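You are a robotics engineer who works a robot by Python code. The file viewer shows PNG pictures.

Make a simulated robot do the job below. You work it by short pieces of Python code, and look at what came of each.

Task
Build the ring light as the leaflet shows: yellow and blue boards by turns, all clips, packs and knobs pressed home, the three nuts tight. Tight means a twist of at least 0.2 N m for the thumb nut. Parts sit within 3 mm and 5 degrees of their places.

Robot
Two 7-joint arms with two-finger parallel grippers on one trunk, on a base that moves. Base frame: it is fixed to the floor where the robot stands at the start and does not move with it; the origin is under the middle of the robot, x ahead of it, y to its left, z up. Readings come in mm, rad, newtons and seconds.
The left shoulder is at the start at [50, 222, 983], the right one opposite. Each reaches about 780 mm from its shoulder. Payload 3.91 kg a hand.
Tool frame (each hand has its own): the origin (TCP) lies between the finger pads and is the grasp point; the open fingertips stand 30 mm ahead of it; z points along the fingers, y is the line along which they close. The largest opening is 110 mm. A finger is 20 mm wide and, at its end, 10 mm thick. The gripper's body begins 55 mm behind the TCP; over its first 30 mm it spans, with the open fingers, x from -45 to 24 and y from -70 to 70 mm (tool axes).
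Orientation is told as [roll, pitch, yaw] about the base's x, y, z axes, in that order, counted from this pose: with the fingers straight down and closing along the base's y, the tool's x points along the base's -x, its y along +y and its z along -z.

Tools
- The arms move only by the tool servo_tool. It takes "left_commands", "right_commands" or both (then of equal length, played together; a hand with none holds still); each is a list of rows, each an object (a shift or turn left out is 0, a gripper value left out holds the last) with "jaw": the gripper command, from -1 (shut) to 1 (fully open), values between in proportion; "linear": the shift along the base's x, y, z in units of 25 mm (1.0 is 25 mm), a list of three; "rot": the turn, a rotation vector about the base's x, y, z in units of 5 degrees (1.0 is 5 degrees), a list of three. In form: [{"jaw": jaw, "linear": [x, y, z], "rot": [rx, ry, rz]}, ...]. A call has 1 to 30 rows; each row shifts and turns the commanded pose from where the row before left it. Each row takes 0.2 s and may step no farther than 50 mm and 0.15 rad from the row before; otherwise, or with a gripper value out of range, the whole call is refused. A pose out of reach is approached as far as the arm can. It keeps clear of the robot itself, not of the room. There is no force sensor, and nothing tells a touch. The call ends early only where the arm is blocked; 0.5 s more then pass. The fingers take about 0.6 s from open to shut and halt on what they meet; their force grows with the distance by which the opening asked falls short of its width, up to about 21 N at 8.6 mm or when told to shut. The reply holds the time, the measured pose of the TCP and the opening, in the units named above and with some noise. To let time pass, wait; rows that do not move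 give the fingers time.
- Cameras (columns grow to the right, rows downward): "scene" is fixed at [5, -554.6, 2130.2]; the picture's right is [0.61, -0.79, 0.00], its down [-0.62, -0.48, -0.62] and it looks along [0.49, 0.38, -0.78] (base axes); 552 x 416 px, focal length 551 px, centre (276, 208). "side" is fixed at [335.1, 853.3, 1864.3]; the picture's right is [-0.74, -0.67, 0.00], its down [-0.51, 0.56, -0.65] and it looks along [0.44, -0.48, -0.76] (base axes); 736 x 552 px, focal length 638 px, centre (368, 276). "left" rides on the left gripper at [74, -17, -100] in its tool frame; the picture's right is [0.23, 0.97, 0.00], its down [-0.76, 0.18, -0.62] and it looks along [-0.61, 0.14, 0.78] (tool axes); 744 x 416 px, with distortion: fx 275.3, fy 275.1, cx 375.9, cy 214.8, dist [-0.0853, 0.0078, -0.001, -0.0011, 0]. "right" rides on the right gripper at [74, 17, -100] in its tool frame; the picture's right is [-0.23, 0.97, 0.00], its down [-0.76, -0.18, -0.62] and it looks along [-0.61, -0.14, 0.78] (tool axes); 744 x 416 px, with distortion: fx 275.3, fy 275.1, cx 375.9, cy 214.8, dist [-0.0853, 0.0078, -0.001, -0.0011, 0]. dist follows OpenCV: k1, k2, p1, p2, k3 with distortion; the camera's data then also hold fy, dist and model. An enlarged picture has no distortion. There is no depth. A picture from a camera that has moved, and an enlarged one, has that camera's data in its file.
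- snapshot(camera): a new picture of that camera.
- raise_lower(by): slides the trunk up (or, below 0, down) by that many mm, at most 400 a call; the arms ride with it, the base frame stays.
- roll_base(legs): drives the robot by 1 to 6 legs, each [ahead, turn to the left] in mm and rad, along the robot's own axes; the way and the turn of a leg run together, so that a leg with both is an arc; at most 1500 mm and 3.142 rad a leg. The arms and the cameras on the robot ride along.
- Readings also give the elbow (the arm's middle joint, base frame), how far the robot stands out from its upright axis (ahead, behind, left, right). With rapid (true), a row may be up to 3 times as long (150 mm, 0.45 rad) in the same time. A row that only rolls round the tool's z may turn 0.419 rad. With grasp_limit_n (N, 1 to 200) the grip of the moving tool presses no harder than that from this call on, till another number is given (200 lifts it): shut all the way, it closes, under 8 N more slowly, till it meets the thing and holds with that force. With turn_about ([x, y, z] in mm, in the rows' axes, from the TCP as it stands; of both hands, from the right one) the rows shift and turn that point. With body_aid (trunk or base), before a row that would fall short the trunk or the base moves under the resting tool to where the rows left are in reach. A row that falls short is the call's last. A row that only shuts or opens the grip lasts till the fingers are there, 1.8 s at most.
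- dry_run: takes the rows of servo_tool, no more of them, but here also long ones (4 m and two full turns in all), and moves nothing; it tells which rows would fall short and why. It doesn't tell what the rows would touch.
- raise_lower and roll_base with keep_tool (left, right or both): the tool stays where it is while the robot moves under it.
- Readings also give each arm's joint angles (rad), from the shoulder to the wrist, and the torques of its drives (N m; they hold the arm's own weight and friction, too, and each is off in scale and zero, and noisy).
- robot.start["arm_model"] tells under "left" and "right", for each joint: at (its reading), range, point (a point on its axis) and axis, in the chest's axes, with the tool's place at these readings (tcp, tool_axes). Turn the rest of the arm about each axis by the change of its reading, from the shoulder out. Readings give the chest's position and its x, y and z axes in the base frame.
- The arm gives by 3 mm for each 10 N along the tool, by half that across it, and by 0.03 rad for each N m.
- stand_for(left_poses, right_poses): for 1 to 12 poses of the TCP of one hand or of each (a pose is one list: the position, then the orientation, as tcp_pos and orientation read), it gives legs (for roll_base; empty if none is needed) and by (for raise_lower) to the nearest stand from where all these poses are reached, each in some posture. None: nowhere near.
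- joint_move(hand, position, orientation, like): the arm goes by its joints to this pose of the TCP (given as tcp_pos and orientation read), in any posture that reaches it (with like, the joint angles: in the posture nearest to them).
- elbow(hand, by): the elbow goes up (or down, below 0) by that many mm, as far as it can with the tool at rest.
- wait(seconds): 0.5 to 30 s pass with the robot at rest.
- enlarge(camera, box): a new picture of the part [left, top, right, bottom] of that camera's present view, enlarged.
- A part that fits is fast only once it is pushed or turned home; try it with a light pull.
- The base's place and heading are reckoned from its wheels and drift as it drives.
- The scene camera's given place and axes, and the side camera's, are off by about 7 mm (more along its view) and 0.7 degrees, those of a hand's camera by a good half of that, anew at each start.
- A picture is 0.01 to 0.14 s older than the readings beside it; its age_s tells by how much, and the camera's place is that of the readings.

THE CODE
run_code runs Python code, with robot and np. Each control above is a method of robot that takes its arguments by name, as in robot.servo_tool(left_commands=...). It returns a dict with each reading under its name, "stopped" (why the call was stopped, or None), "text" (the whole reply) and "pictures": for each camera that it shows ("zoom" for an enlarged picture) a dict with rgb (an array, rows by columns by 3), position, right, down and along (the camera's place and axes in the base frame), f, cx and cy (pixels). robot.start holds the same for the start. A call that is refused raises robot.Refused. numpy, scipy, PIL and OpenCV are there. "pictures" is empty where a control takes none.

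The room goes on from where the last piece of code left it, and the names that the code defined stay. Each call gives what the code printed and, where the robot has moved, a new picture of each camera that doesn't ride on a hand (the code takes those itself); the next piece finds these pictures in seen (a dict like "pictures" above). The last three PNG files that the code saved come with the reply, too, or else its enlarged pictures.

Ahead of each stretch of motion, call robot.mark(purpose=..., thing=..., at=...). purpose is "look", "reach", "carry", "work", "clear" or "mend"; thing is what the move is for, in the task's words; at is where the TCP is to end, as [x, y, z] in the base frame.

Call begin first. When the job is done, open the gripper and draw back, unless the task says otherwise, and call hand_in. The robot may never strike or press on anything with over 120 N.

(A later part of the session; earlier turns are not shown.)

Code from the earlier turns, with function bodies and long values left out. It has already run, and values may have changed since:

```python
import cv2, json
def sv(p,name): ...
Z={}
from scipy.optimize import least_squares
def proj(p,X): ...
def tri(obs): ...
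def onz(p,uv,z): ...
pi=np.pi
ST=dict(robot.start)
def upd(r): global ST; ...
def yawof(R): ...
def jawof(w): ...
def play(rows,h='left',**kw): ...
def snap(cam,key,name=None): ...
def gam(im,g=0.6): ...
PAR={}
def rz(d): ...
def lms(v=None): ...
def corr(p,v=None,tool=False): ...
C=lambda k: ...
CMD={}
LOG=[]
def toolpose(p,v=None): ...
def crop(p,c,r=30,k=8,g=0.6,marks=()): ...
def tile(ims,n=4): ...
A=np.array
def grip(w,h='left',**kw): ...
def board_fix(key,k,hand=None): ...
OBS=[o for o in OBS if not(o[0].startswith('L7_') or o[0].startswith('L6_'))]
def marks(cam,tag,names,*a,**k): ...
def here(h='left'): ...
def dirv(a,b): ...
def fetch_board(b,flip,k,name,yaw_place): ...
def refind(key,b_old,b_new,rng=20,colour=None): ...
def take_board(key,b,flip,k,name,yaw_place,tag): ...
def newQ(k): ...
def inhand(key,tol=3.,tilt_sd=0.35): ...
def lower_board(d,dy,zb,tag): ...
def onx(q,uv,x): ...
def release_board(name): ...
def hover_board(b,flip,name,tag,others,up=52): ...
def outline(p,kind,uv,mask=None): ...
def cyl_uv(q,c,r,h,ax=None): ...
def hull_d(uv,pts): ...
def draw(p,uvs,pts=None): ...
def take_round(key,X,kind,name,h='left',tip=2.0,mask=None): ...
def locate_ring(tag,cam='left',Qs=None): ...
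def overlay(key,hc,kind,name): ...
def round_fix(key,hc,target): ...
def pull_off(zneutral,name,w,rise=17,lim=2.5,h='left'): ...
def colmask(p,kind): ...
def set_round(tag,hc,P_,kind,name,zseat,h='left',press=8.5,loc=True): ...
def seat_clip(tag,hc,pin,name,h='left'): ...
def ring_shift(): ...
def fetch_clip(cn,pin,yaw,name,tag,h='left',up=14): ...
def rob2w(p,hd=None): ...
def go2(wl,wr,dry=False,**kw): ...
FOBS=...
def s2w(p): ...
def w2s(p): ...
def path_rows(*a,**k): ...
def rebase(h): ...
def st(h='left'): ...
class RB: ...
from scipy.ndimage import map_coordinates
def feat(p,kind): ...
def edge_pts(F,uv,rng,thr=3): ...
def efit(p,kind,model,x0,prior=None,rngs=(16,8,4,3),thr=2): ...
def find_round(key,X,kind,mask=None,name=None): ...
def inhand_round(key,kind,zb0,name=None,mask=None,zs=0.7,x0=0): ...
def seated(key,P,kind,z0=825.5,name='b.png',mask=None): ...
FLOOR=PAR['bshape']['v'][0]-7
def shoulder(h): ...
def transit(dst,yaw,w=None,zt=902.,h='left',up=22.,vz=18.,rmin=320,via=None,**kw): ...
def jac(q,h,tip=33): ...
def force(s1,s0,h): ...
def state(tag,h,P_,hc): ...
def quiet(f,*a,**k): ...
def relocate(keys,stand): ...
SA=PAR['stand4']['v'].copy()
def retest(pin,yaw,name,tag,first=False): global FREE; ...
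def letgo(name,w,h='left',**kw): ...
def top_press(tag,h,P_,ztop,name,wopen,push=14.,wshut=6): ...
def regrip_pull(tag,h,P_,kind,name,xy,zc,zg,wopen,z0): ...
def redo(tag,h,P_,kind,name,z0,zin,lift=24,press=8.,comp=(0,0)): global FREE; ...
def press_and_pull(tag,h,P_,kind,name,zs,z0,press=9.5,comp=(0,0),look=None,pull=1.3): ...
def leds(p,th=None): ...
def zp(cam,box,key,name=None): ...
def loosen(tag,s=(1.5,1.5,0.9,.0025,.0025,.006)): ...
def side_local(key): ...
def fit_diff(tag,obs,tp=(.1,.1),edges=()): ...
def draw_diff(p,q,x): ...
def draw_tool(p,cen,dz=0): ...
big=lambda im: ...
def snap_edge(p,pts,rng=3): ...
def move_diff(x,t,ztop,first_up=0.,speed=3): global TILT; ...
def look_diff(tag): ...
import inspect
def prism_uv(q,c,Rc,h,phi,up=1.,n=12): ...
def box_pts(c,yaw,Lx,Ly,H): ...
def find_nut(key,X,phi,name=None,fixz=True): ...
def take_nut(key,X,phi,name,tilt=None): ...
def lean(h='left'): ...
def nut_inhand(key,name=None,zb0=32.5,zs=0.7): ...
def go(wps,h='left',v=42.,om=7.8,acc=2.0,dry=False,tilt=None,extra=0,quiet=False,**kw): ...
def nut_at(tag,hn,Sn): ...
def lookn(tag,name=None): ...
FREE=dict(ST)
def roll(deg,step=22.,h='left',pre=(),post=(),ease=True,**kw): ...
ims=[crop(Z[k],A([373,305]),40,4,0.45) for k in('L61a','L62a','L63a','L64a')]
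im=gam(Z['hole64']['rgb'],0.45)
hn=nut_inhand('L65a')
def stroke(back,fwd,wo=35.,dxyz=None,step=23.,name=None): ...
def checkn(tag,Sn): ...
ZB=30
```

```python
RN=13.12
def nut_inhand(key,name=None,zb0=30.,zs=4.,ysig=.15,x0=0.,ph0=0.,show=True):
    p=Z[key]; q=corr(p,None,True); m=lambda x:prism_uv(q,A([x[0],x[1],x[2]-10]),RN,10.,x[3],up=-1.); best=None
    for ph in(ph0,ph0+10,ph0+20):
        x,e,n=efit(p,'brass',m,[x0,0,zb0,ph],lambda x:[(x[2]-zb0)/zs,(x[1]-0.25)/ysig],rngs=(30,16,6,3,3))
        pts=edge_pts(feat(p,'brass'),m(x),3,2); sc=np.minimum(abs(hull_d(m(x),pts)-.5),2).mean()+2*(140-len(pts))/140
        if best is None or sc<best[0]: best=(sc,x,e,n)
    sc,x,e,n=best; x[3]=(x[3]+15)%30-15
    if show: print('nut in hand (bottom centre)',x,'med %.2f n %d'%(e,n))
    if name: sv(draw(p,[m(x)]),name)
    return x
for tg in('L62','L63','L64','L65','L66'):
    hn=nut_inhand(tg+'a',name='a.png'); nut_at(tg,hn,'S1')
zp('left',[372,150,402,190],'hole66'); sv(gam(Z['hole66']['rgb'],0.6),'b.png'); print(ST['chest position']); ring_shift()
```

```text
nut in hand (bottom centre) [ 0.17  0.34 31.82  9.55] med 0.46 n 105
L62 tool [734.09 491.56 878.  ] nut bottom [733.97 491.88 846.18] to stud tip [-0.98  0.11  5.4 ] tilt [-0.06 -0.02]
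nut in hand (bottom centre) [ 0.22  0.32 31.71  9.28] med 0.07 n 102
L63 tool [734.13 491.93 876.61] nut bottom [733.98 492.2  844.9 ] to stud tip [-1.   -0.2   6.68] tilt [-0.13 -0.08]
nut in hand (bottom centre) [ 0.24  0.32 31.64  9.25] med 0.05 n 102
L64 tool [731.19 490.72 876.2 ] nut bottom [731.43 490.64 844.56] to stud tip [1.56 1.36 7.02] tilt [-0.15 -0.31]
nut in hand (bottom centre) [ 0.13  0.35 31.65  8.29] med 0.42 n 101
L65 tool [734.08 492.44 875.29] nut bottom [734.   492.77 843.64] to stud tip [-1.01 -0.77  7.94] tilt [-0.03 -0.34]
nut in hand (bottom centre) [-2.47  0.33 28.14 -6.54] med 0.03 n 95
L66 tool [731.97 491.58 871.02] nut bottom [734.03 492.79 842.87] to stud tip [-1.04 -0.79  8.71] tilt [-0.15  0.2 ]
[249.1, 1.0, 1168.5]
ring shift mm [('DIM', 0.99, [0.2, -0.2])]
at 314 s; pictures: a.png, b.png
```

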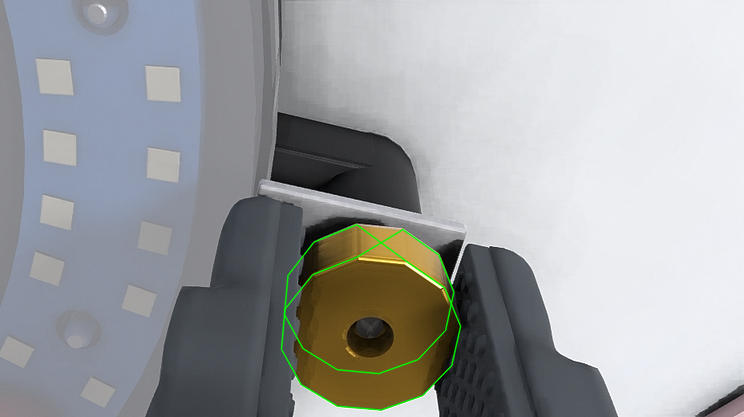

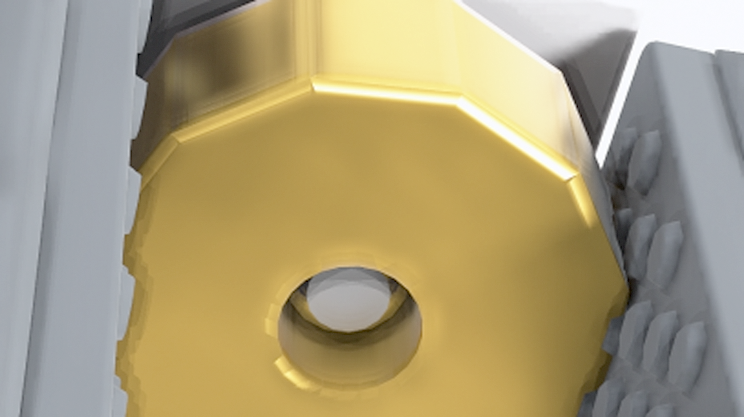

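```python
RN=13.0; NS=0
def stroke(back,fwd,wo=35.,dz=0.,step=23.,zb0=28.,cen=0.9):
    """open, wind the wrist back, centre, grip again, turn clockwise"""
    global NS; NS+=1; k=f'ns{NS}'
    roll(back,step,pre=[{'jaw':jawof(wo)}])
    zp('left',[315,95,455,215],k); x=nut_inhand(k,zb0=zb0,ysig=3.,show=False); R=toolpose(Z[k])[1]; d=R@A([x[0],x[1]-0.25,0]); d[2]=0
    assert np.linalg.norm(d)<4.5,x
    if np.linalg.norm(d)<cen: d*=0
    d[2]=dz; row={'jaw':-1.0}; pre=[row]
    if np.linalg.norm(d)>0: pre=[{'linear':[float(v) for v in rz(-SA[2])@d/25]},row]; CMD['left']['p']=CMD['left']['p']+d
    CMD['left']['w']=0
    if fwd: roll(-fwd,step,pre=pre)
    else: play(pre,'left')
    print(k,'nut',x.round(2),'shift',d.round(2),'w',ST['left_grip_width'],'q7',ST['left_joint angles'][6],'tq7',ST['left_joint torques'][6],'chest',ST['chest position'][2],'err',s2w(ST['left_tcp_pos'])-CMD['left']['p'])
def checkn(tag,Sn,zb0=29.):
    lookn(tag); hn=nut_inhand(tag+'a',zb0=zb0); t,R,d=nut_at(tag,hn,Sn); print('F',force(ST,FREE,'left')); return hn
for i in range(3):
    stroke(330,330); checkn(f'L67_{i}','S1')
zp('side',[305,395,375,447],'side67'); zp('left',[372,145,402,185],'hole67'); sv(gam(Z['hole67']['rgb'],0.6),'a.png'); sv(Z['L67_2a']['rgb'],'c.png'); sv(Z['side67']['rgb'],'b.png'); ring_shift()
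```

```text
ns1 nut [-2.23  1.79 27.71 -6.52] shift [2.39 1.29 0.  ] w 23.2 q7 -2.915 tq7 -0.01 chest 1166.0 err [-0.87  1.7  -0.09]
nut in hand (bottom centre) [-2.22  0.24 28.03  8.5 ] med 0.06 n 93
L67_0 tool [731.93 491.57 870.45] nut bottom [733.82 492.54 842.41] to stud tip [-0.83 -0.55  9.17] tilt [-0.27  0.22]
F [2.69 1.31 3.82]
ns2 nut [-1.37  1.03 28.66  8.44] shift [1.44 0.63 0.  ] w 23.5 q7 -2.92 tq7 -0.03 chest 1162.8 err [-1.81  0.76 -1.59]
nut in hand (bottom centre) [-2.67  0.23 28.8  -6.3 ] med 0.03 n 92
L67_1 tool [731.57 491.41 870.58] nut bottom [733.78 492.55 841.77] to stud tip [-0.79 -0.56  9.81] tilt [-0.2   0.38]
F [2.47 1.24 2.71]
ns3 nut [-1.74  0.97 30.84 -5.85] shift [1.8  0.54 0.  ] w 25.2 q7 -2.92 tq7 -0.13 chest 1163.6 err [-1.81  2.23  0.61]
nut in hand (bottom centre) [-0.28  0.22 30.18 14.02] med 0.03 n 110
L67_2 tool [733.91 492.62 871.36] nut bottom [734.13 492.72 841.18] to stud tip [-1.14 -0.72 10.4 ] tilt [-0.44  0.08]
F [ 2.42 -1.57  1.62]
ring shift mm [('DIM', 0.99, [-5.3, 1.2])]
at 339 s; pictures: scene, side, a.png, c.png, b.png
```

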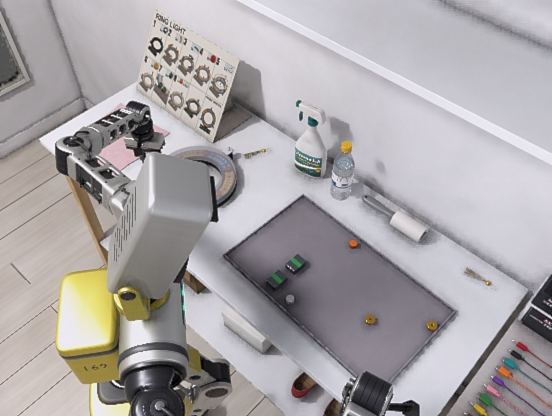

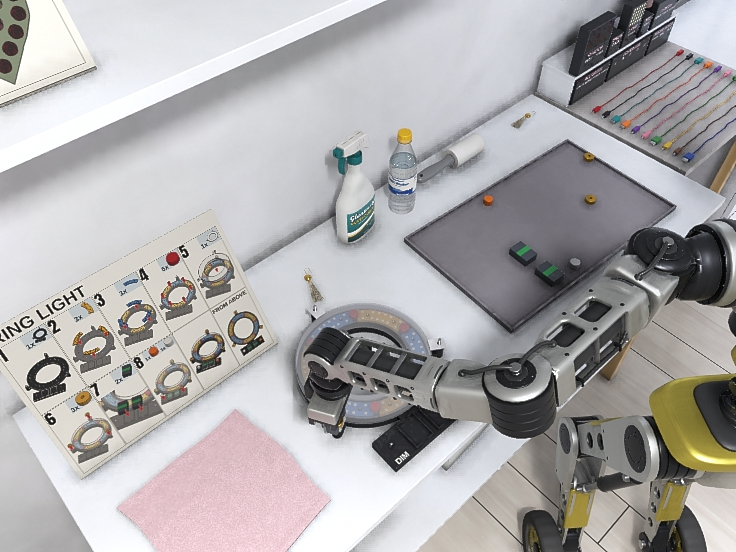

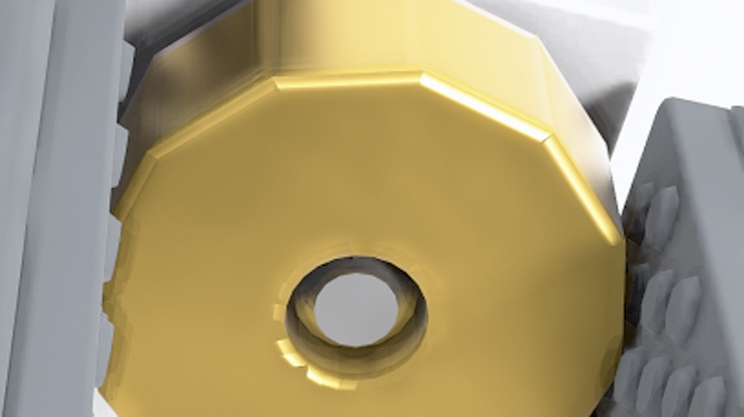

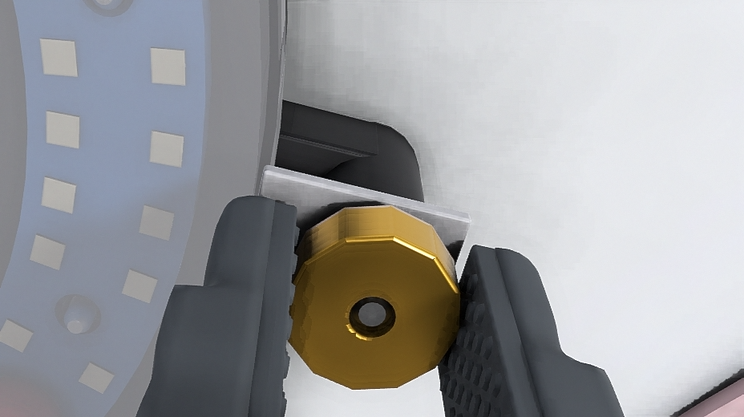

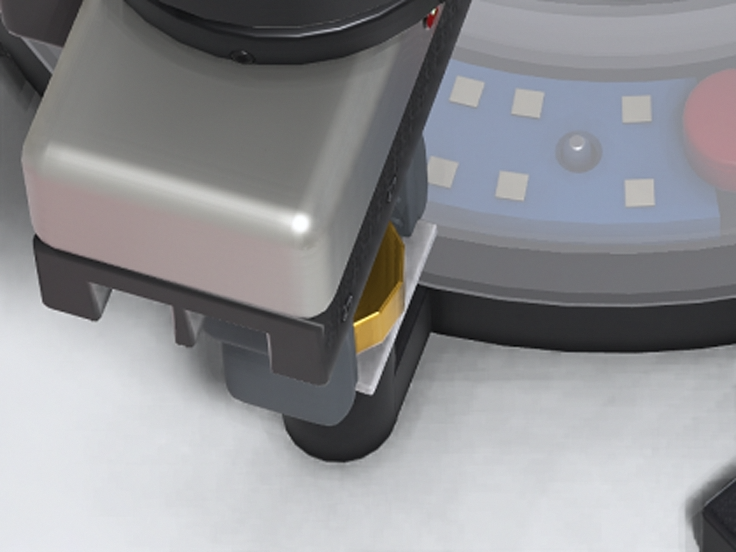

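```python
def tq(n=16,h='left'):
    T=A([robot.snapshot(camera='scene')[h+'_joint torques'] for i in range(n)]); return T.mean(0),T.std(0)
print(tq())
print('zero', np.mean([s[3]['left_joint torques'][6] for s in LOG[:-8] if s[0]=='left']))
zp('side',[322,408,352,438],'side67z'); zp('left',[360,122,420,162],'gap67')
sv(Z['side67z']['rgb'],'a.png'); sv(gam(Z['gap67']['rgb'],0.7),'b.png')
# tab corner heights from two hand views and the side view
qa,qb=C('L59a'),C('L67_2a')
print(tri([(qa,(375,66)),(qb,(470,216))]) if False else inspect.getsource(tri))
```

```text
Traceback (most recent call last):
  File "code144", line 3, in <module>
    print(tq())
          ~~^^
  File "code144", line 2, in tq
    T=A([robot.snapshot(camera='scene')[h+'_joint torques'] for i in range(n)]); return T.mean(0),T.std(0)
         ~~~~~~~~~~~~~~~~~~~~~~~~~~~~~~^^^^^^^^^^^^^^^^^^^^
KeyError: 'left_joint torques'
at 339 s; pictures: none, as the robot has not moved
```

```python
r=robot.snapshot(camera='scene'); print([k for k in r if k!='pictures'], r['text'][:600])
print('zero', np.mean([s[3]['left_joint torques'][6] for s in LOG[:-8] if s[0]=='left']))
zp('side',[322,408,352,438],'side67z'); zp('left',[360,122,420,162],'gap67')
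sv(Z['side67z']['rgb'],'a.png'); sv(gam(Z['gap67']['rgb'],0.7),'b.png')
```

```text
['stopped', 'text', 'taken'] taken
zero 0.014489795918367345
at 339 s; pictures: a.png, b.png
```

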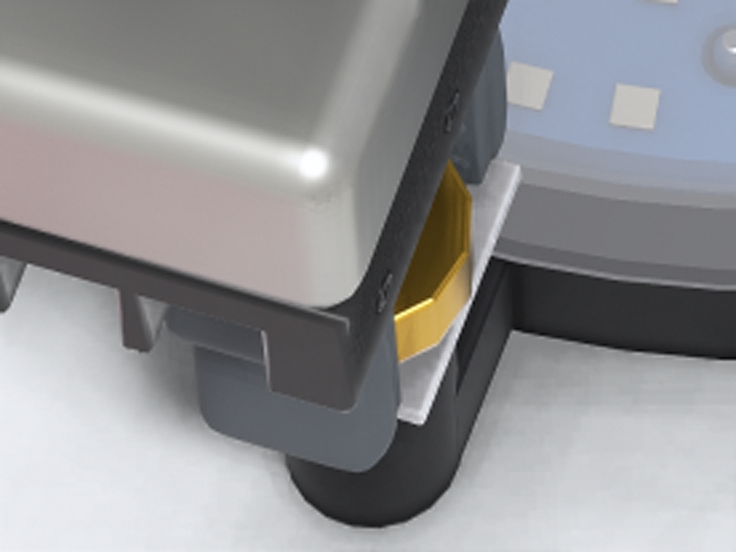

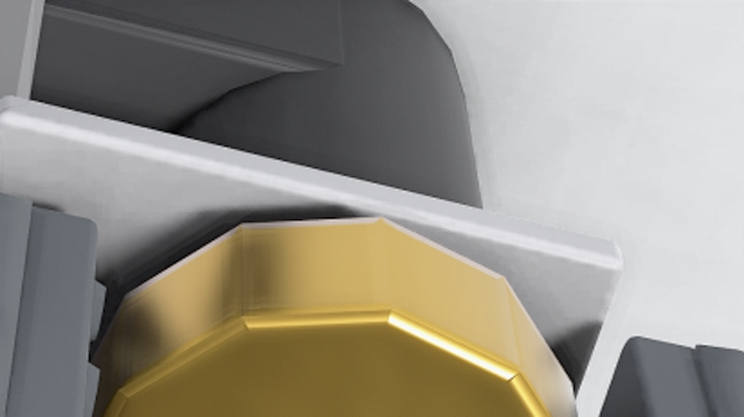

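```python
L=lms()
for z in(838,839,840,841,842):
    q=C('L59a'); print(z,'hole',onz(q,(353,152),z)[:2]-L['S1'][:2],'corners',[ (rz(6.07-120)@(onz(q,u,z)-L['S1']))[:2].round(1) for u in((236,153),(375,66),(433,176))])
pk={'L59a':(375,68),'L60a':(429,140),'L61a':(431,147),'L62a':(430,155),'L63a':(428,157),'L65a':(467,198),'L66a':(465,230),'L67_2a':(470,219)}
sv(tile([crop(Z[k],A(u),20,6,1) for k,u in pk.items()],4),'a.png')
print(tri([(C(k),u) for k,u in pk.items()]))
sv(crop(Z['L59a'],A([350,160]),60,7,0.8),'b.png')
sv(crop(Z['side_df'],A([237,388]),40,10,0.8),'c.png')
```

```text
838 hole [-0.58  0.95] corners [array([-18.7,  11.9]), array([12.9, 12. ]), array([ 12.3, -12.4])]
839 hole [-0.96  0.99] corners [array([-18.4,  12.2]), array([13.1, 12.3]), array([ 12.4, -12. ])]
840 hole [-1.34  1.02] corners [array([-18.1,  12.5]), array([13.2, 12.6]), array([ 12.5, -11.6])]
841 hole [-1.72  1.06] corners [array([-17.8,  12.7]), array([13.3, 12.8]), array([ 12.7, -11.2])]
842 hole [-2.1   1.09] corners [array([-17.5,  13. ]), array([13.4, 13.1]), array([ 12.8, -10.8])]
(array([717.62, 498.93, 836.43]), [np.float64(0.07152980689384858), np.float64(0.1705166473508065), np.float64(0.025265196086918414), np.float64(0.11325719225062811), np.float64(0.24182724521548726), np.float64(0.37321502449233257), np.float64(0.2524350867499806), np.float64(0.5424195122706196)])
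at 339 s; pictures: a.png, b.png, c.png
```

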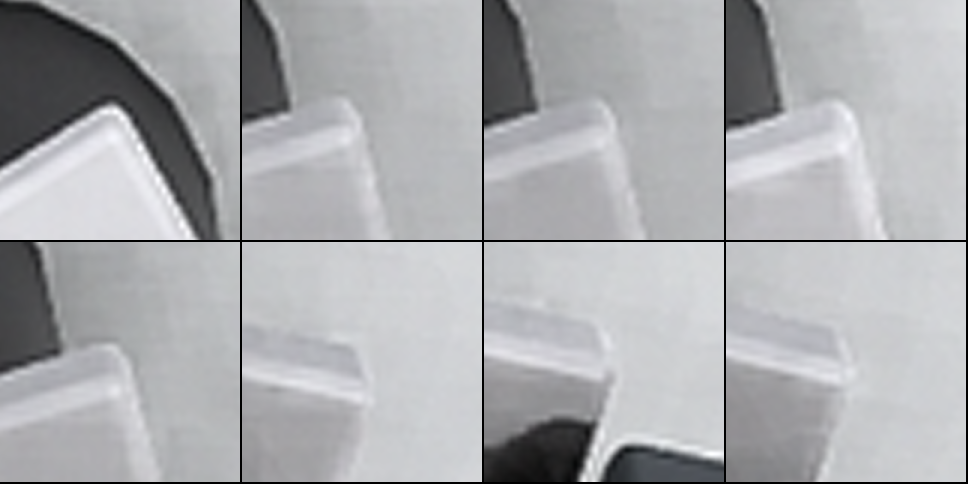

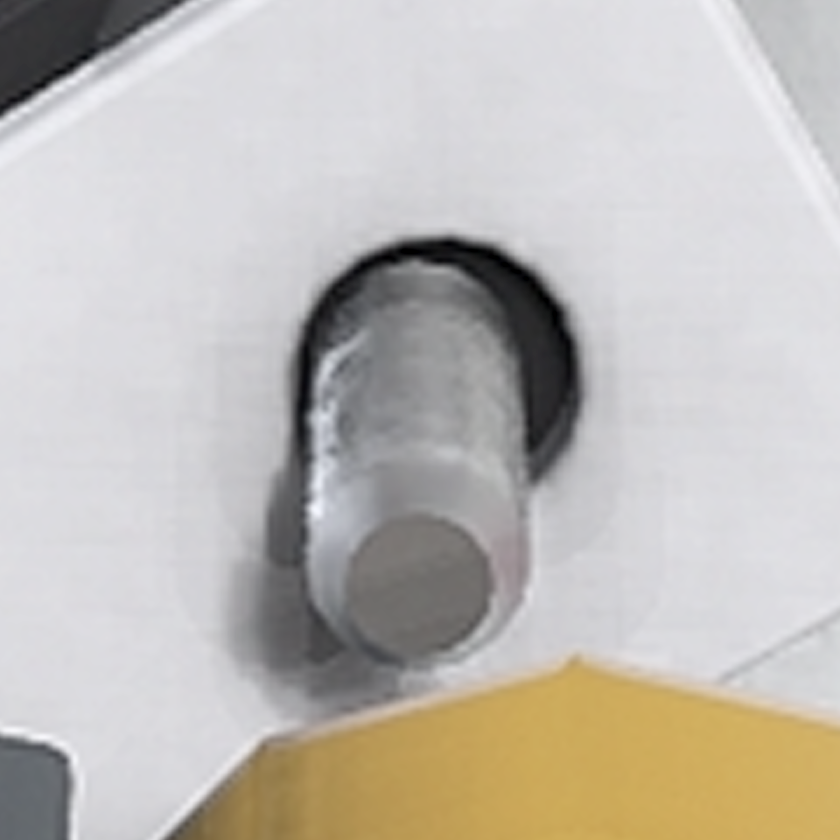

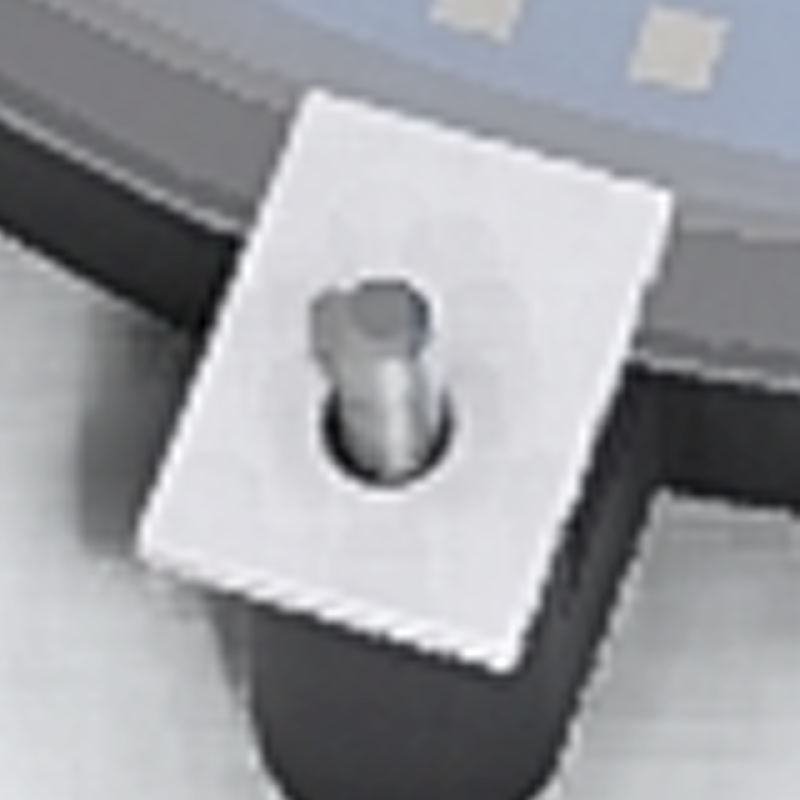

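```python
def nutcam(key,Sn,zb):
    x=nut_inhand(key,zb0=30,show=False); q=corr(Z[key],None,True); R=toolpose(Z[key])[1]; S=lms()[Sn]; o=A([S[0],S[1],zb])-R@x[:3]
    q=dict(q); q['position']=o+R@q['position']
    for k in('right','down','along'): q[k]=R@q[k]
    return q
qs={k:nutcam(k,'S1',z) for k,z in(('L63a',846.05),('L64a',845.7),('L65a',844.8),('L67_2a',842.2))}
sv(tile([crop(Z[k],A(u),20,6,1) for k,u in (('L64a',(366,146)),('L67_2a',(264,172)),('L65a',(264,159)),('L63a',(428,159)))],4),'a.png')
cs=[('L63a',(427.5,160),(1,1)),('L64a',(366,147),(1,-1)),('L65a',(466,202),(1,1)),('L65a',(264,159),(-1,1)),('L67_2a',(469,221),(1,1)),('L67_2a',(264,172),(-1,1))]
def f(x):
    r=[]
    for k,uv,(sx,sy) in cs:
        X=lms()['S1']*[1,1,0]+rz(120-6.07)@A([x[0]+(12 if sx>0 else -19),x[1]+sy*12,0])+[0,0,x[2]]; r+=list(proj(qs[k],X)[0]-uv)
    return r
s=least_squares(f,[0,0,838]); print(s.x,s.fun.round(1))
```

```text
[  0.11  -0.06 837.69] [-2.   0.8  3.3  1.5  0.2  1.   3.4  0.7 -1.3 -1.6  3.4 -0.6]
at 339 s; pictures: a.png
```

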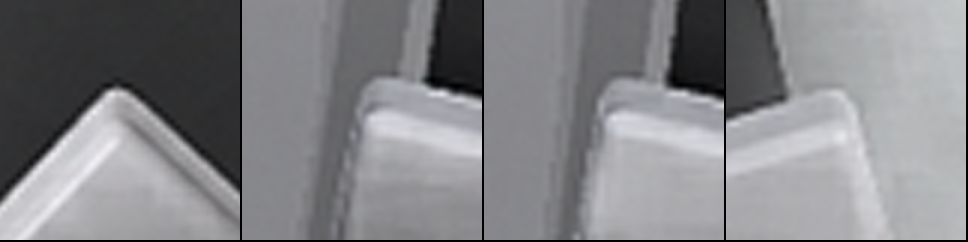

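```python
def hole_depth(key,x,show=None):
    """how far the stud's tip stands below the nut's top, from the grey disc in the hole"""
    p=Z[key]; q=corr(p,None,True); im=cv2.GaussianBlur(p['rgb'].astype(np.float32),(0,0),0.8); r,g,b=im.transpose(2,0,1); grey=b/(r+1)
    a=np.linspace(0,2*pi,48,endpoint=False); cc=np.c_[np.cos(a),np.sin(a),0*a]; top=A([x[0],x[1],x[2]-10]); rim=proj(q,3.0*cc+top).astype(np.float32); sc=[]; ds=np.arange(-5,5,.05)
    S=lambda uv:map_coordinates(grey,[uv[:,1]-.5,uv[:,0]-.5],order=1)
    for d in ds:
        ui,uo=proj(q,1.7*cc+top+[0,0,d]),proj(q,2.3*cc+top+[0,0,d]); ok=A([d<0.3 or cv2.pointPolygonTest(rim,tuple(map(float,u)),False)>0 for u in uo])
        sc.append((S(ui)-S(uo))[ok].sum()/max(ok.sum(),12))
    return ds[np.argmax(sc)],max(sc)
for k in('L62a','L63a','L64a','L65a','L66a','ns1','L67_0a','ns2','L67_1a','ns3','L67_2a'):
    x=nut_inhand(k,zb0=30,show=False,ysig=3.); print(k,x.round(2),np.round(hole_depth(k,x),2))
def peek(k):
    zp('left',[345,125,425,195],k); x=nut_inhand(k,zb0=30,show=False,ysig=3.); print(k,'yaw',CMD['left']['yaw'],'nut',x.round(2),'depth',np.round(hole_depth(k,x),2),'w',ST['left_grip_width'],'tq7',ST['left_joint torques'][6],'F',force(ST,FREE,'left').round(1)); return x
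roll(295,23,pre=[{'jaw':jawof(35)}]); x=peek('ns4')
```

```text
L62a [ 0.64  0.22 30.95  9.42] [4.95 0.07]
L63a [ 0.72  0.19 30.81  9.41] [4.9  0.47]
L64a [ 0.7   0.21 30.78  9.18] [4.7 0.4]
L65a [ 0.61  0.23 30.77  8.26] [3.95 0.56]
L66a [-2.02  0.23 27.38 -6.44] [3.15 0.61]
ns1 [-2.25  1.8  27.74 -6.46] [3.15 0.62]
L67_0a [-2.22  0.23 28.02  8.44] [2.2  0.67]
ns2 [-1.37  1.04 28.67  8.45] [2.25 0.64]
L67_1a [-2.67  0.23 28.8  -6.31] [1.4  0.59]
ns3 [-1.74  0.97 30.85 -5.87] [1.5  0.52]
L67_2a [-0.28  0.21 30.18 14.08] [0.8  0.51]
ns4 yaw 319.0 nut [ 0.69  0.21 29.47  8.98] depth [1.05 0.69] w 34.7 tq7 0.1 F [-0.1 -0.2  1. ]
at 343 s; pictures: scene, side, 1139_zoom.png
```

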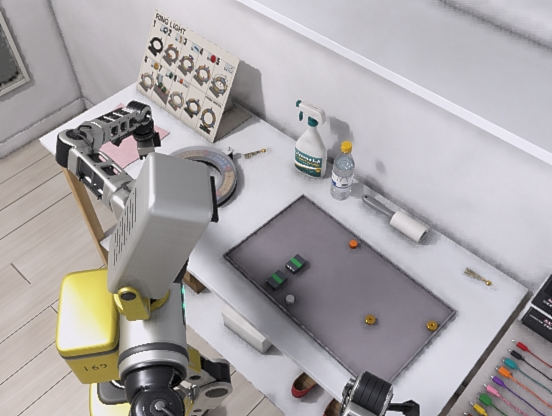

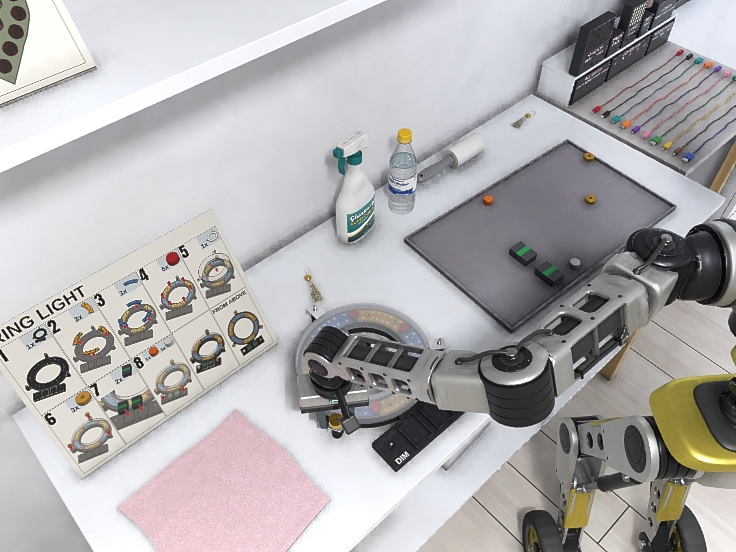

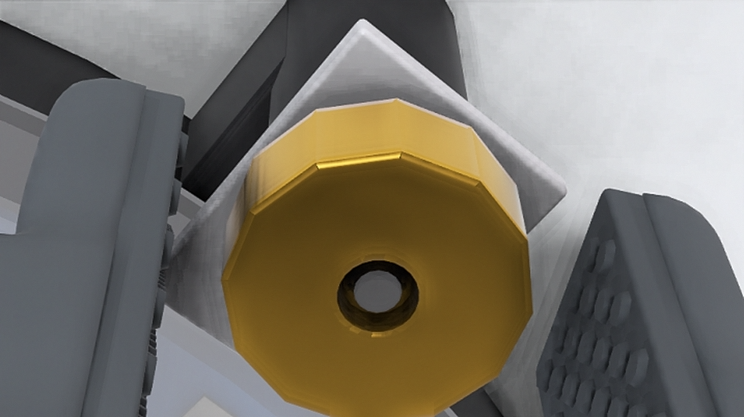

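```python
def tq7(n=3):
    v=[ST['left_joint torques'][6]]
    for i in range(n-1): upd(robot.wait(seconds=0.5)); v.append(ST['left_joint torques'][6])
    return np.round(v,2)
zp('side',[275,290,495,480],'rs0')
grip(0); 
for i in range(3):
    roll(-6,step=3,ease=False); x=peek(f'nt{i}'); print('   ',tq7(2),'dyaw',(np.degrees(ST['left_orientation'][2])+SA[2]-CMD['left']['yaw']+180)%360-180)
    if ST['left_grip_width']>24.6: break
zp('side',[275,290,495,480],'rs1'); sv(cv2.absdiff(Z['rs0']['rgb'],Z['rs1']['rgb'])*2,'a.png'); ring_shift()
```

```text
t343 cmd [738.47 492.24 871.39] 319.00 err [-0.21  0.73  0.21] tilt [-0.23  0.11] dyaw -0.03 w 23.2 
   q [ 1.51  2.27 -1.93  1.33 -1.43  1.19  2.23] tq [-4.72  0.65  4.15 -0.5   0.22  0.44 -0.05] elb [482.8, 422.2, 1166.7]
nt0 yaw 313.0 nut [ 0.17  0.22 29.92  4.01] depth [0.9  0.61] w 23.8 tq7 -0.34 F [-0.1 -0.1 -0.6]
    [-0.34 -0.2 ] dyaw 0.5834866708089521
nt1 yaw 307.0 nut [ 0.58  0.18 29.94 -1.97] depth [0.9  0.53] w 24.3 tq7 -0.29 F [ 0.4  0.5 -0.3]
    [-0.29 -0.21] dyaw 0.33824670388293043
nt2 yaw 301.0 nut [ 0.14  0.2  29.87 -8.11] depth [0.95 0.52] w 24.8 tq7 -0.21 F [0.9 2.5 0.8]
    [-0.21 -0.13] dyaw 0.20759829598313218
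ring shift mm [('DIM', 0.99, [-5.0, 1.2])]
at 347 s; pictures: scene, side, a.png
```

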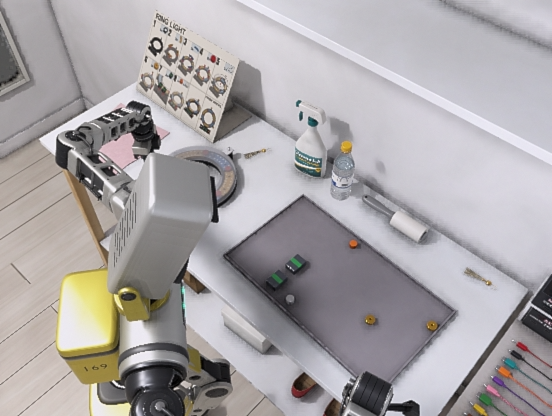

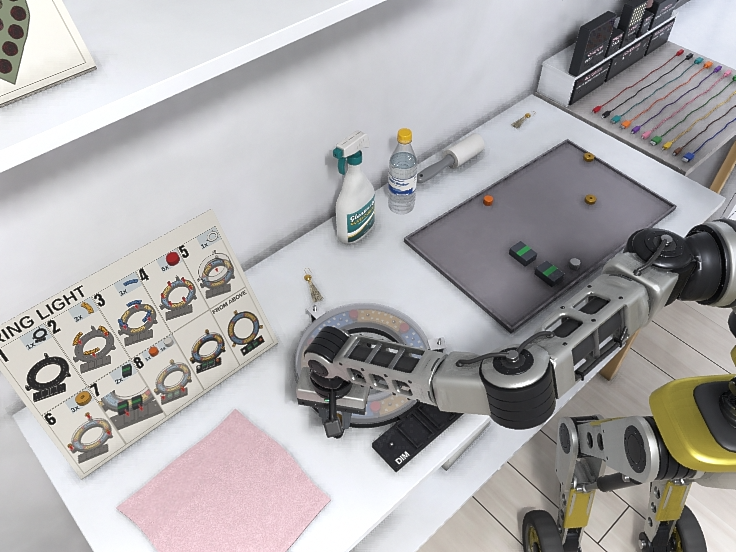

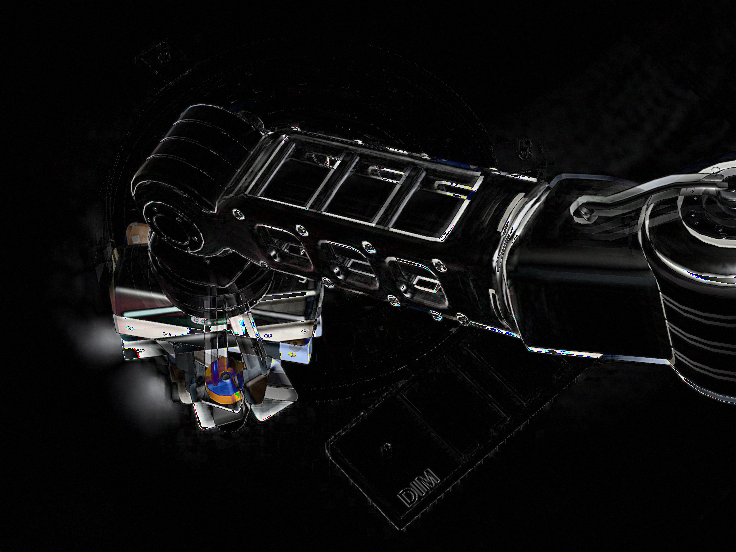

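```python
letgo('first thumb nut',37)
N2=A([696.5,-342.,FLOOR+13.7])
robot.mark(purpose='reach',thing='second thumb nut',at=[696.5,-342.,841.])
transit([N2[0],N2[1],864],194.5,w=37,up=22,zt=905,tilt=lean()*0.5)
DIFF=False
zp('left',[315,85,455,205],'L70h','a.png')
zp('side',[275,290,495,480],'side_n1on','b.png')
zp('side',[322,408,352,438],'side_n1z','c.png')
```

```text
t353 cmd [ 696.5 -342.   864. ] 194.50 err [-1.57  0.19 -0.5 ] tilt [0.11 0.  ] dyaw -0.15 w 37.1 
   q [ 1.38  0.15 -1.63  0.91 -1.67  1.38  1.79] tq [16.03 -1.17  4.36  0.24  0.04 -0.05  0.03] elb [666.0, -63.2, 1106.9]
at 353 s; pictures: scene, side, a.png, b.png, c.png
```

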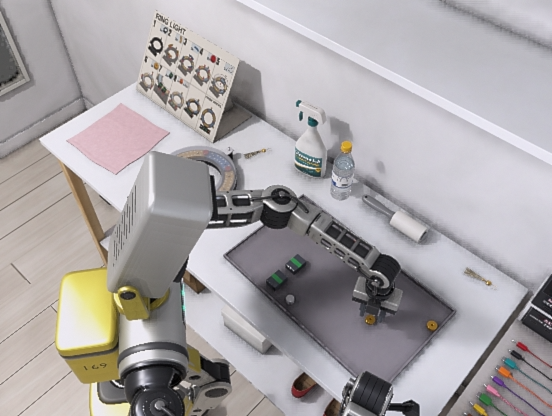

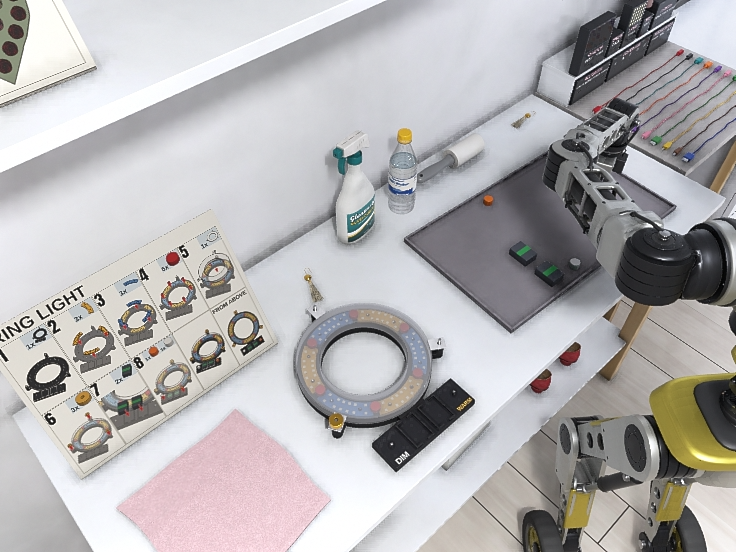

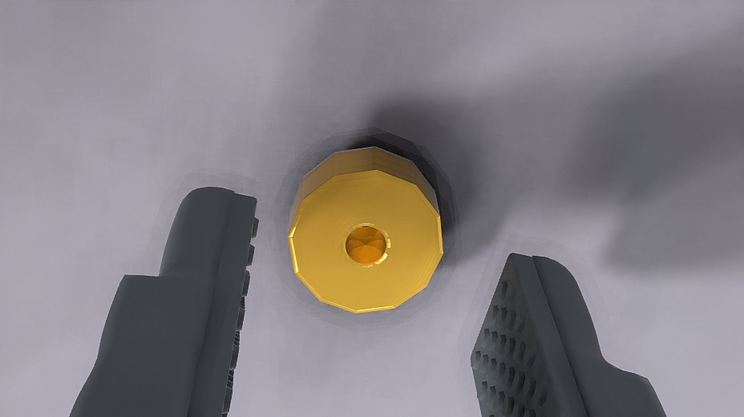

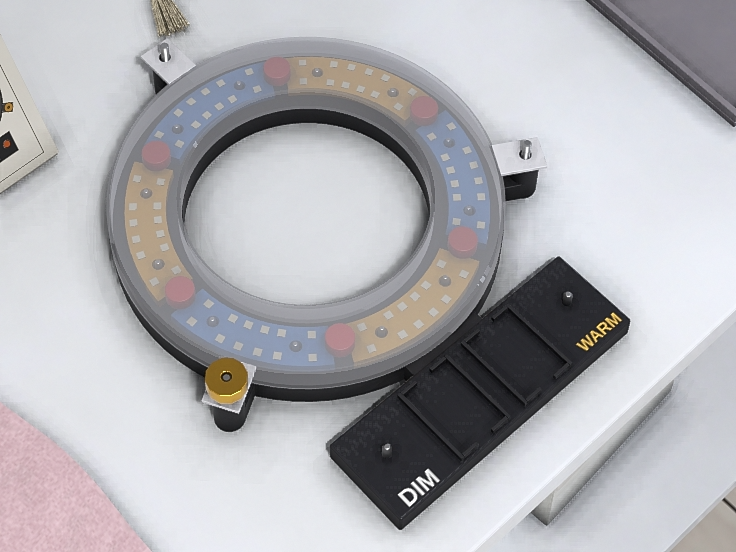

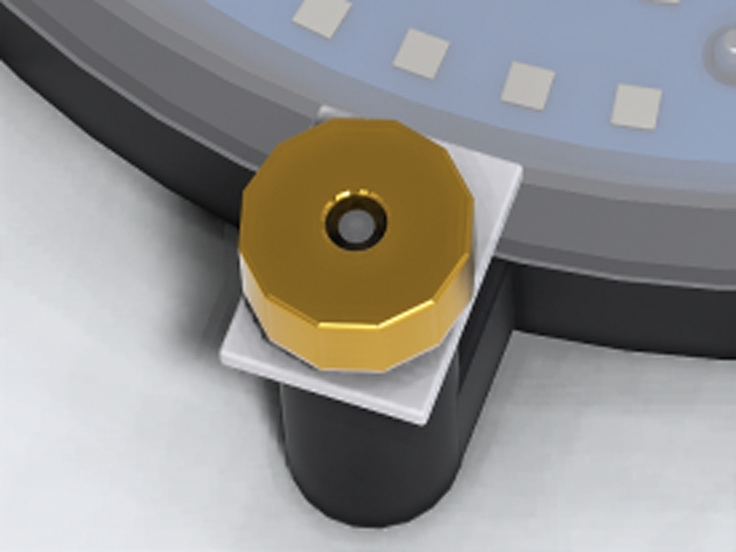

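```python
def ring_delta(k0,k1):
    """rigid motion of the ring between two side-camera pictures of the same box"""
    g0,g1=[cv2.cvtColor(Z[k]['rgb'],cv2.COLOR_RGB2GRAY) for k in(k0,k1)]; q=C(k0); L=RL[k0]; P0=[];P1=[]
    for n in [f'P{i}' for i in range(6)]+['kD','kW']+[f'Q{i}.{j}' for i in range(6) for j in(12,13)]:
        X=L[n]+([0,0,3] if n[0]=='P' else 0); u,v=np.round(proj(q,X)[0]).astype(int); r=22; s=22
        up=lambda a:cv2.resize(a,None,fx=4,fy=4,interpolation=cv2.INTER_CUBIC)
        if min(u,v)<r+s: continue
        m=cv2.matchTemplate(up(g1[v-r-s:v+r+s,u-r-s:u+r+s]),up(g0[v-r:v+r,u-r:u+r]),cv2.TM_CCOEFF_NORMED); _,mx,_,l=cv2.minMaxLoc(m)
        if mx>0.9: P0.append(onz(q,(u,v),X[2])[:2]); P1.append(onz(q,A([u,v])+A(l)/4-s,X[2])[:2])
    P0,P1=A(P0),A(P1); c=PAR['ring']['v'][:2]
    s=least_squares(lambda x:((P0-c)@rz(x[2])[:2,:2].T+c+x[:2]-P1).ravel(),[0,0,0],loss='soft_l1',f_scale=.3); print('ring moved',s.x,len(P0),'res',np.abs(s.fun).max()); return s.x
def move_ring(x):
    c=PAR['ring']['v'][:2].copy()
    for n in ['ring']+[f'Q{k}' for k in range(6)]:
        for f in PAR[n]:
            if f!='s' and isinstance(PAR[n][f],np.ndarray):
                v=PAR[n][f]; v[:2]=rz(x[2])[:2,:2]@(v[:2]-c)+c+x[:2]; v[2]+=x[2]
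print(PAR['ring'],PAR['Q0'])
RL={'side_df':lms()}
dx=ring_delta('side_df','side_n1on')
p=Z['L70h']; q=corr(p); m=lambda x:prism_uv(q,A([x[0],x[1],FLOOR+x[3]]),13.0,10.,x[2])
print(efit(p,'brass',m,[N2[0],N2[1],6,13.7],None,rngs=(26,14,6,3)), toolpose(p)[0])
s=snap('right','_r'); print(proj(corr(s),PAR['n3']['v']),proj(corr(s),N2)); sv(s['rgb'],'a.png')
```

```text
{'v': array([793.08, 356.59,  -6.07]), 'm': array([789.6, 365.9,  -5.4]), 's': array([30., 30.,  5.]), 'sd': array([0.18, 0.17, 0.04])} {'v': array([898.48, 344.74,  -5.98, 825.59]), 'm': array([898.61, 345.15,  -6.1 , 825.3 ]), 's': array([2., 2., 2., 3.]), 'sd': array([0.19, 0.18, 0.06, 0.36])}
ring moved [ 1.68  1.45 -1.17] 19 res 0.3111654307454046
(array([ 692.57, -341.86,    5.41,   11.14]), np.float64(0.0632140930735633), 132) [ 693.45 -341.65  862.29]
[[-787.19 -914.82]] [[24.94 19.19]]
at 353 s; pictures: a.png
```

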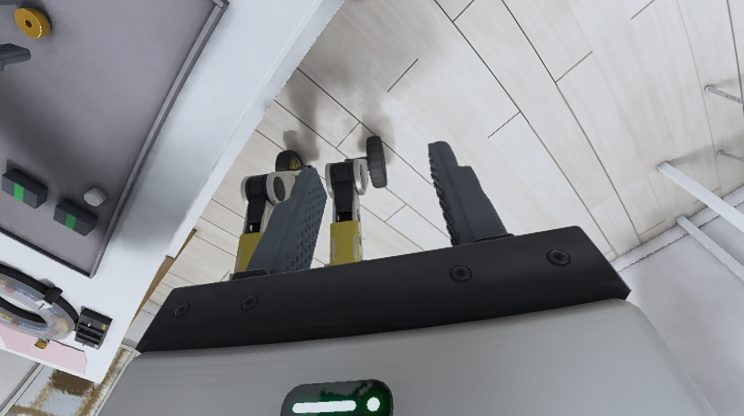

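```python
OBS_OLD=list(OBS); OBS=[]; FOBS_OLD=list(FOBS)
def move_ring(x):
    global OBS
    c=PAR['ring']['v'][:2].copy(); OBS=[]
    for n in ['ring']+[f'Q{k}' for k in range(6)]:
        for f in 'vm':
            v=PAR[n][f]=PAR[n][f].astype(float); v[:2]=rz(x[2])[:2,:2]@(v[:2]-c)+c+x[:2]; v[2]+=x[2]
move_ring(dx); RL['side_n1on']=lms(); print(lms()['S0'],lms()['S1'],lms()['S2'])
zp('right',[28,334,56,354],'r_n1'); sv(gam(Z['r_n1']['rgb'],0.7),'a.png')
zp('right',[8,2,62,42],'r_n2'); sv(gam(Z['r_n2']['rgb'],0.7),'b.png')
```

```text
[941.72 339.39 851.58] [737.43 494.64 851.58] [705.12 240.1  851.58]
at 353 s; pictures: a.png, b.png
```

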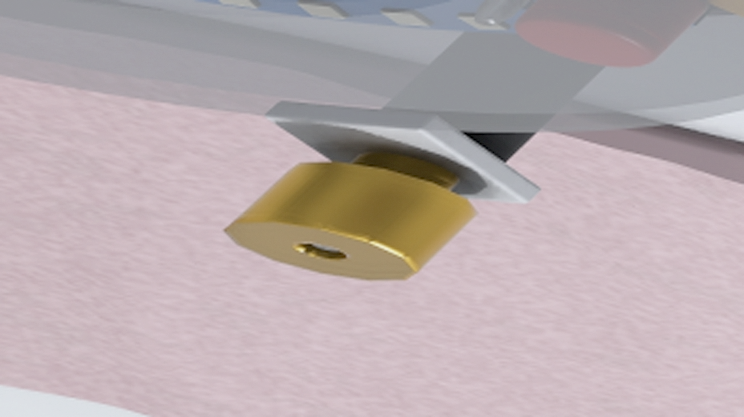

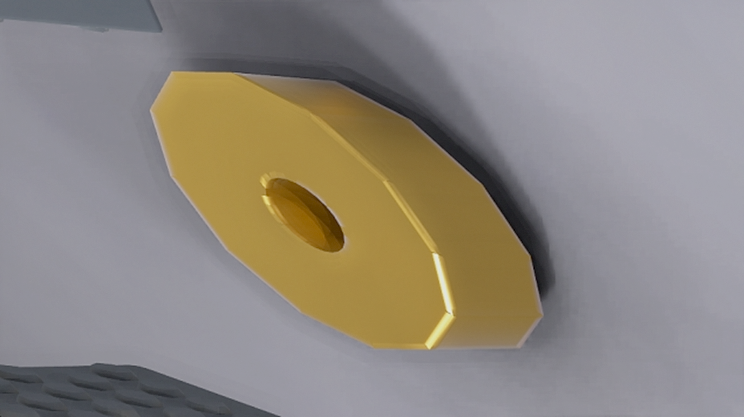

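```python
zp('side',[180,195,330,360],'side_lf'); zp('scene',[185,45,285,155],'scene_lf'); sv(Z['side_lf']['rgb'],'a.png'); sv(Z['scene_lf']['rgb'],'b.png')
qs_,qc_=corr(seen['side']),corr(seen['scene'])
Bt=tri([(qs_,(277,345)),(qc_,(215,143))]); Tp=tri([(qs_,(212,209)),(qc_,(241,64))]); print(Bt,Tp)
for f in np.linspace(0,1,11): X=Bt[0]+f*(Tp[0]-Bt[0]); print(X.round(0),np.linalg.norm(X[:2]-lms()['S0'][:2]).round(0))
```

```text
Traceback (most recent call last):
  File "code153", line 2, in <module>
    qs_,qc_=corr(seen['side']),corr(seen['scene'])
            ~~~~^^^^^^^^^^^^^^
  File "code27", line 49, in corr
    v=v or V(); c=v['cam_'+p['cam']]
                           ~^^^^^^^
KeyError: 'cam'
at 353 s; pictures: a.png, b.png
```

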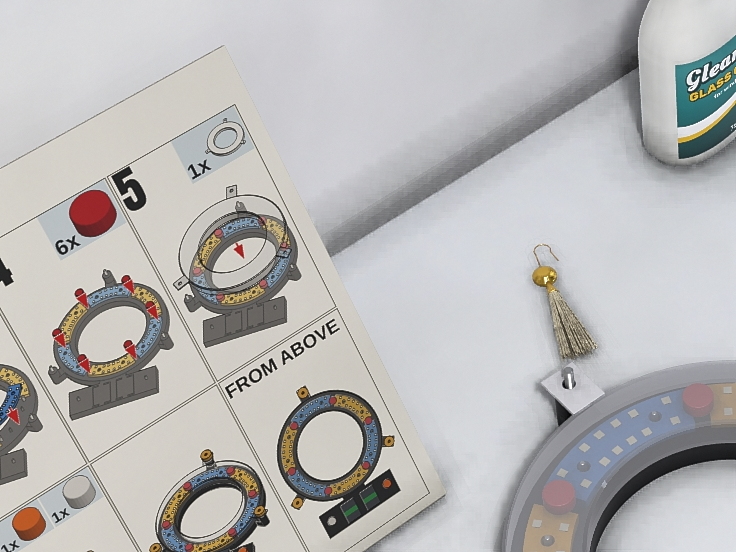

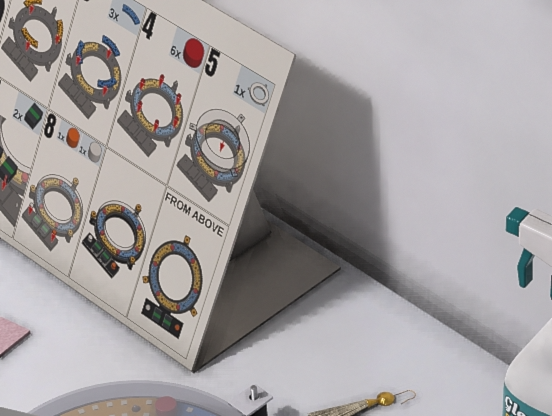

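```python
qs_,qc_=C('side_lf'),C('scene_lf')
Bt=tri([(qs_,(446,495)),(qc_,(192,372))]); Tp=tri([(qs_,(223,46)),(qc_,(295,54))]); print(Bt,Tp)
for f in np.linspace(0,1,11): X=Bt[0]+f*(Tp[0]-Bt[0]); print(X.round(0),np.linalg.norm(X[:2]-lms()['S0'][:2]).round(0))
snap('side','_s'); print('spray nozzle',tri([(C('_s'),(337,153)),(qc_,(513,222))]))
# how far does the hand camera's housing stand out?
for k in('side_df',): pass
p=Z['rs1']; sv(p['rgb'],'a.png')
```

```text
(array([958.44, 431.58, 802.93]), [np.float64(0.13199227018293902), np.float64(0.1319922701829936)]) (array([1107.91,  415.94, 1065.33]), [np.float64(0.37153004403166706), np.float64(0.3715300440314293)])
[958. 432. 803.] 94.0
[973. 430. 829.] 96.0
[988. 428. 855.] 101.0
[1003.  427.  882.] 107.0
[1018.  425.  908.] 115.0
[1033.  424.  934.] 124.0
[1048.  422.  960.] 135.0
[1063.  421.  987.] 146.0
[1078.  419. 1013.] 158.0
[1093.  418. 1039.] 170.0
[1108.  416. 1065.] 183.0
spray nozzle (array([1049.69,  149.71, 1060.74]), [np.float64(1.3457864275228932), np.float64(1.3457864275228124)])
at 353 s; pictures: a.png
```

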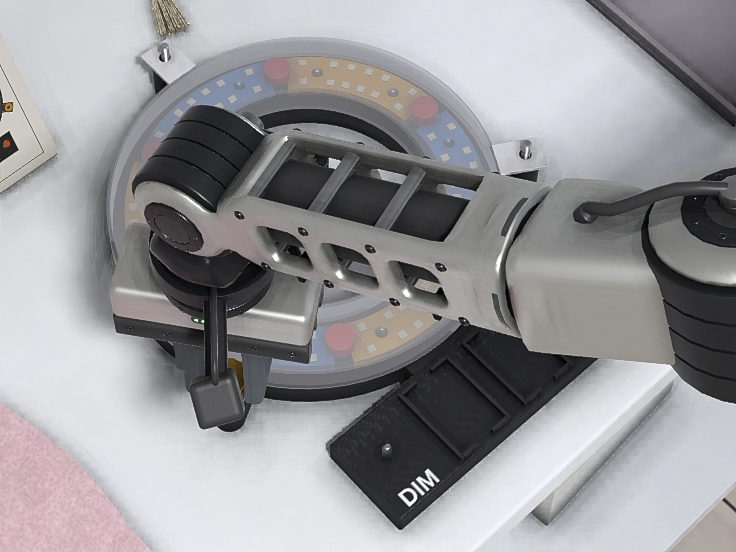

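```python
def take_nut(key,X,phi,name):
    p=Z[key]; q=corr(p); m=lambda x:prism_uv(q,A([x[0],x[1],FLOOR+x[3]]),13.0,10.,x[2])
    x,e,n=efit(p,'brass',m,[X[0],X[1],phi,13.],lambda x:[(x[3]-13)/2],rngs=(26,14,6,3)); t,R=toolpose(p); c=CMD['left']; print('nut',x,e,n,'tool',t)
    assert np.linalg.norm(x[:2]-t[:2])<6 and e<0.7
    dz=FLOOR+x[3]-10+29.7-t[2]; dz=0.7*dz+0.3*(838.7-c['p'][2])
    p=c['p']+[x[0]-t[0],x[1]-t[1],dz]; y=c['yaw']+((x[2]+8.5-yawof(R)+7.5)%15-7.5)
    robot.mark(purpose='reach',thing=name,at=p)
    go([(p+[0,0,-dz*0.65],y,None,7),(p,y,None,8)],acc=1)
    assert abs(ST['left_tcp_pos'][2]-p[2])<3.5
    grip(0,'left',grasp_limit_n=200)
take_nut('L70h',[692.6,-341.9],5.4,'second thumb nut')
zp('left',[315,85,455,205],'L70g'); hn=nut_inhand('L70g','a.png')
S0=lms()['S0']
for yw in(325,335,345,355):
    print(yw,end=' '); transit([S0[0],S0[1],919],yw,zt=920,up=30,dry=True)
```

```text
nut [ 692.62 -341.82    5.43   11.28] 0.09046331918133887 132 tool [ 693.45 -341.65  862.29]
t354 cmd [ 695.67 -342.18  839.16] 194.23 err [-0.64  0.36  0.54] tilt [0.06 0.  ] dyaw 0.23 w 37.1 
   q [ 1.34  0.13 -1.64  0.85 -1.68  1.34  1.77] tq [15.71 -0.97  4.25  1.01 -0.05 -0.05  0.02] elb [657.5, -63.5, 1094.7]
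t355 cmd [ 695.67 -342.18  839.16] 194.23 err [-0.64  0.36  0.44] tilt [0.11 0.  ] dyaw -0.17 w 23.5 
   q [ 1.34  0.13 -1.64  0.85 -1.68  1.34  1.76] tq [15.7  -1.11  3.79  0.43 -0.03  0.03  0.09] elb [657.5, -63.5, 1094.7]
nut in hand (bottom centre) [-0.62  0.22 30.5   8.74] med 0.05 n 100
325 23 every row is in reach
335 24 every row is in reach
345 25 every row is in reach
355 27 every row is in reach
at 355 s; pictures: scene, side, a.png
```

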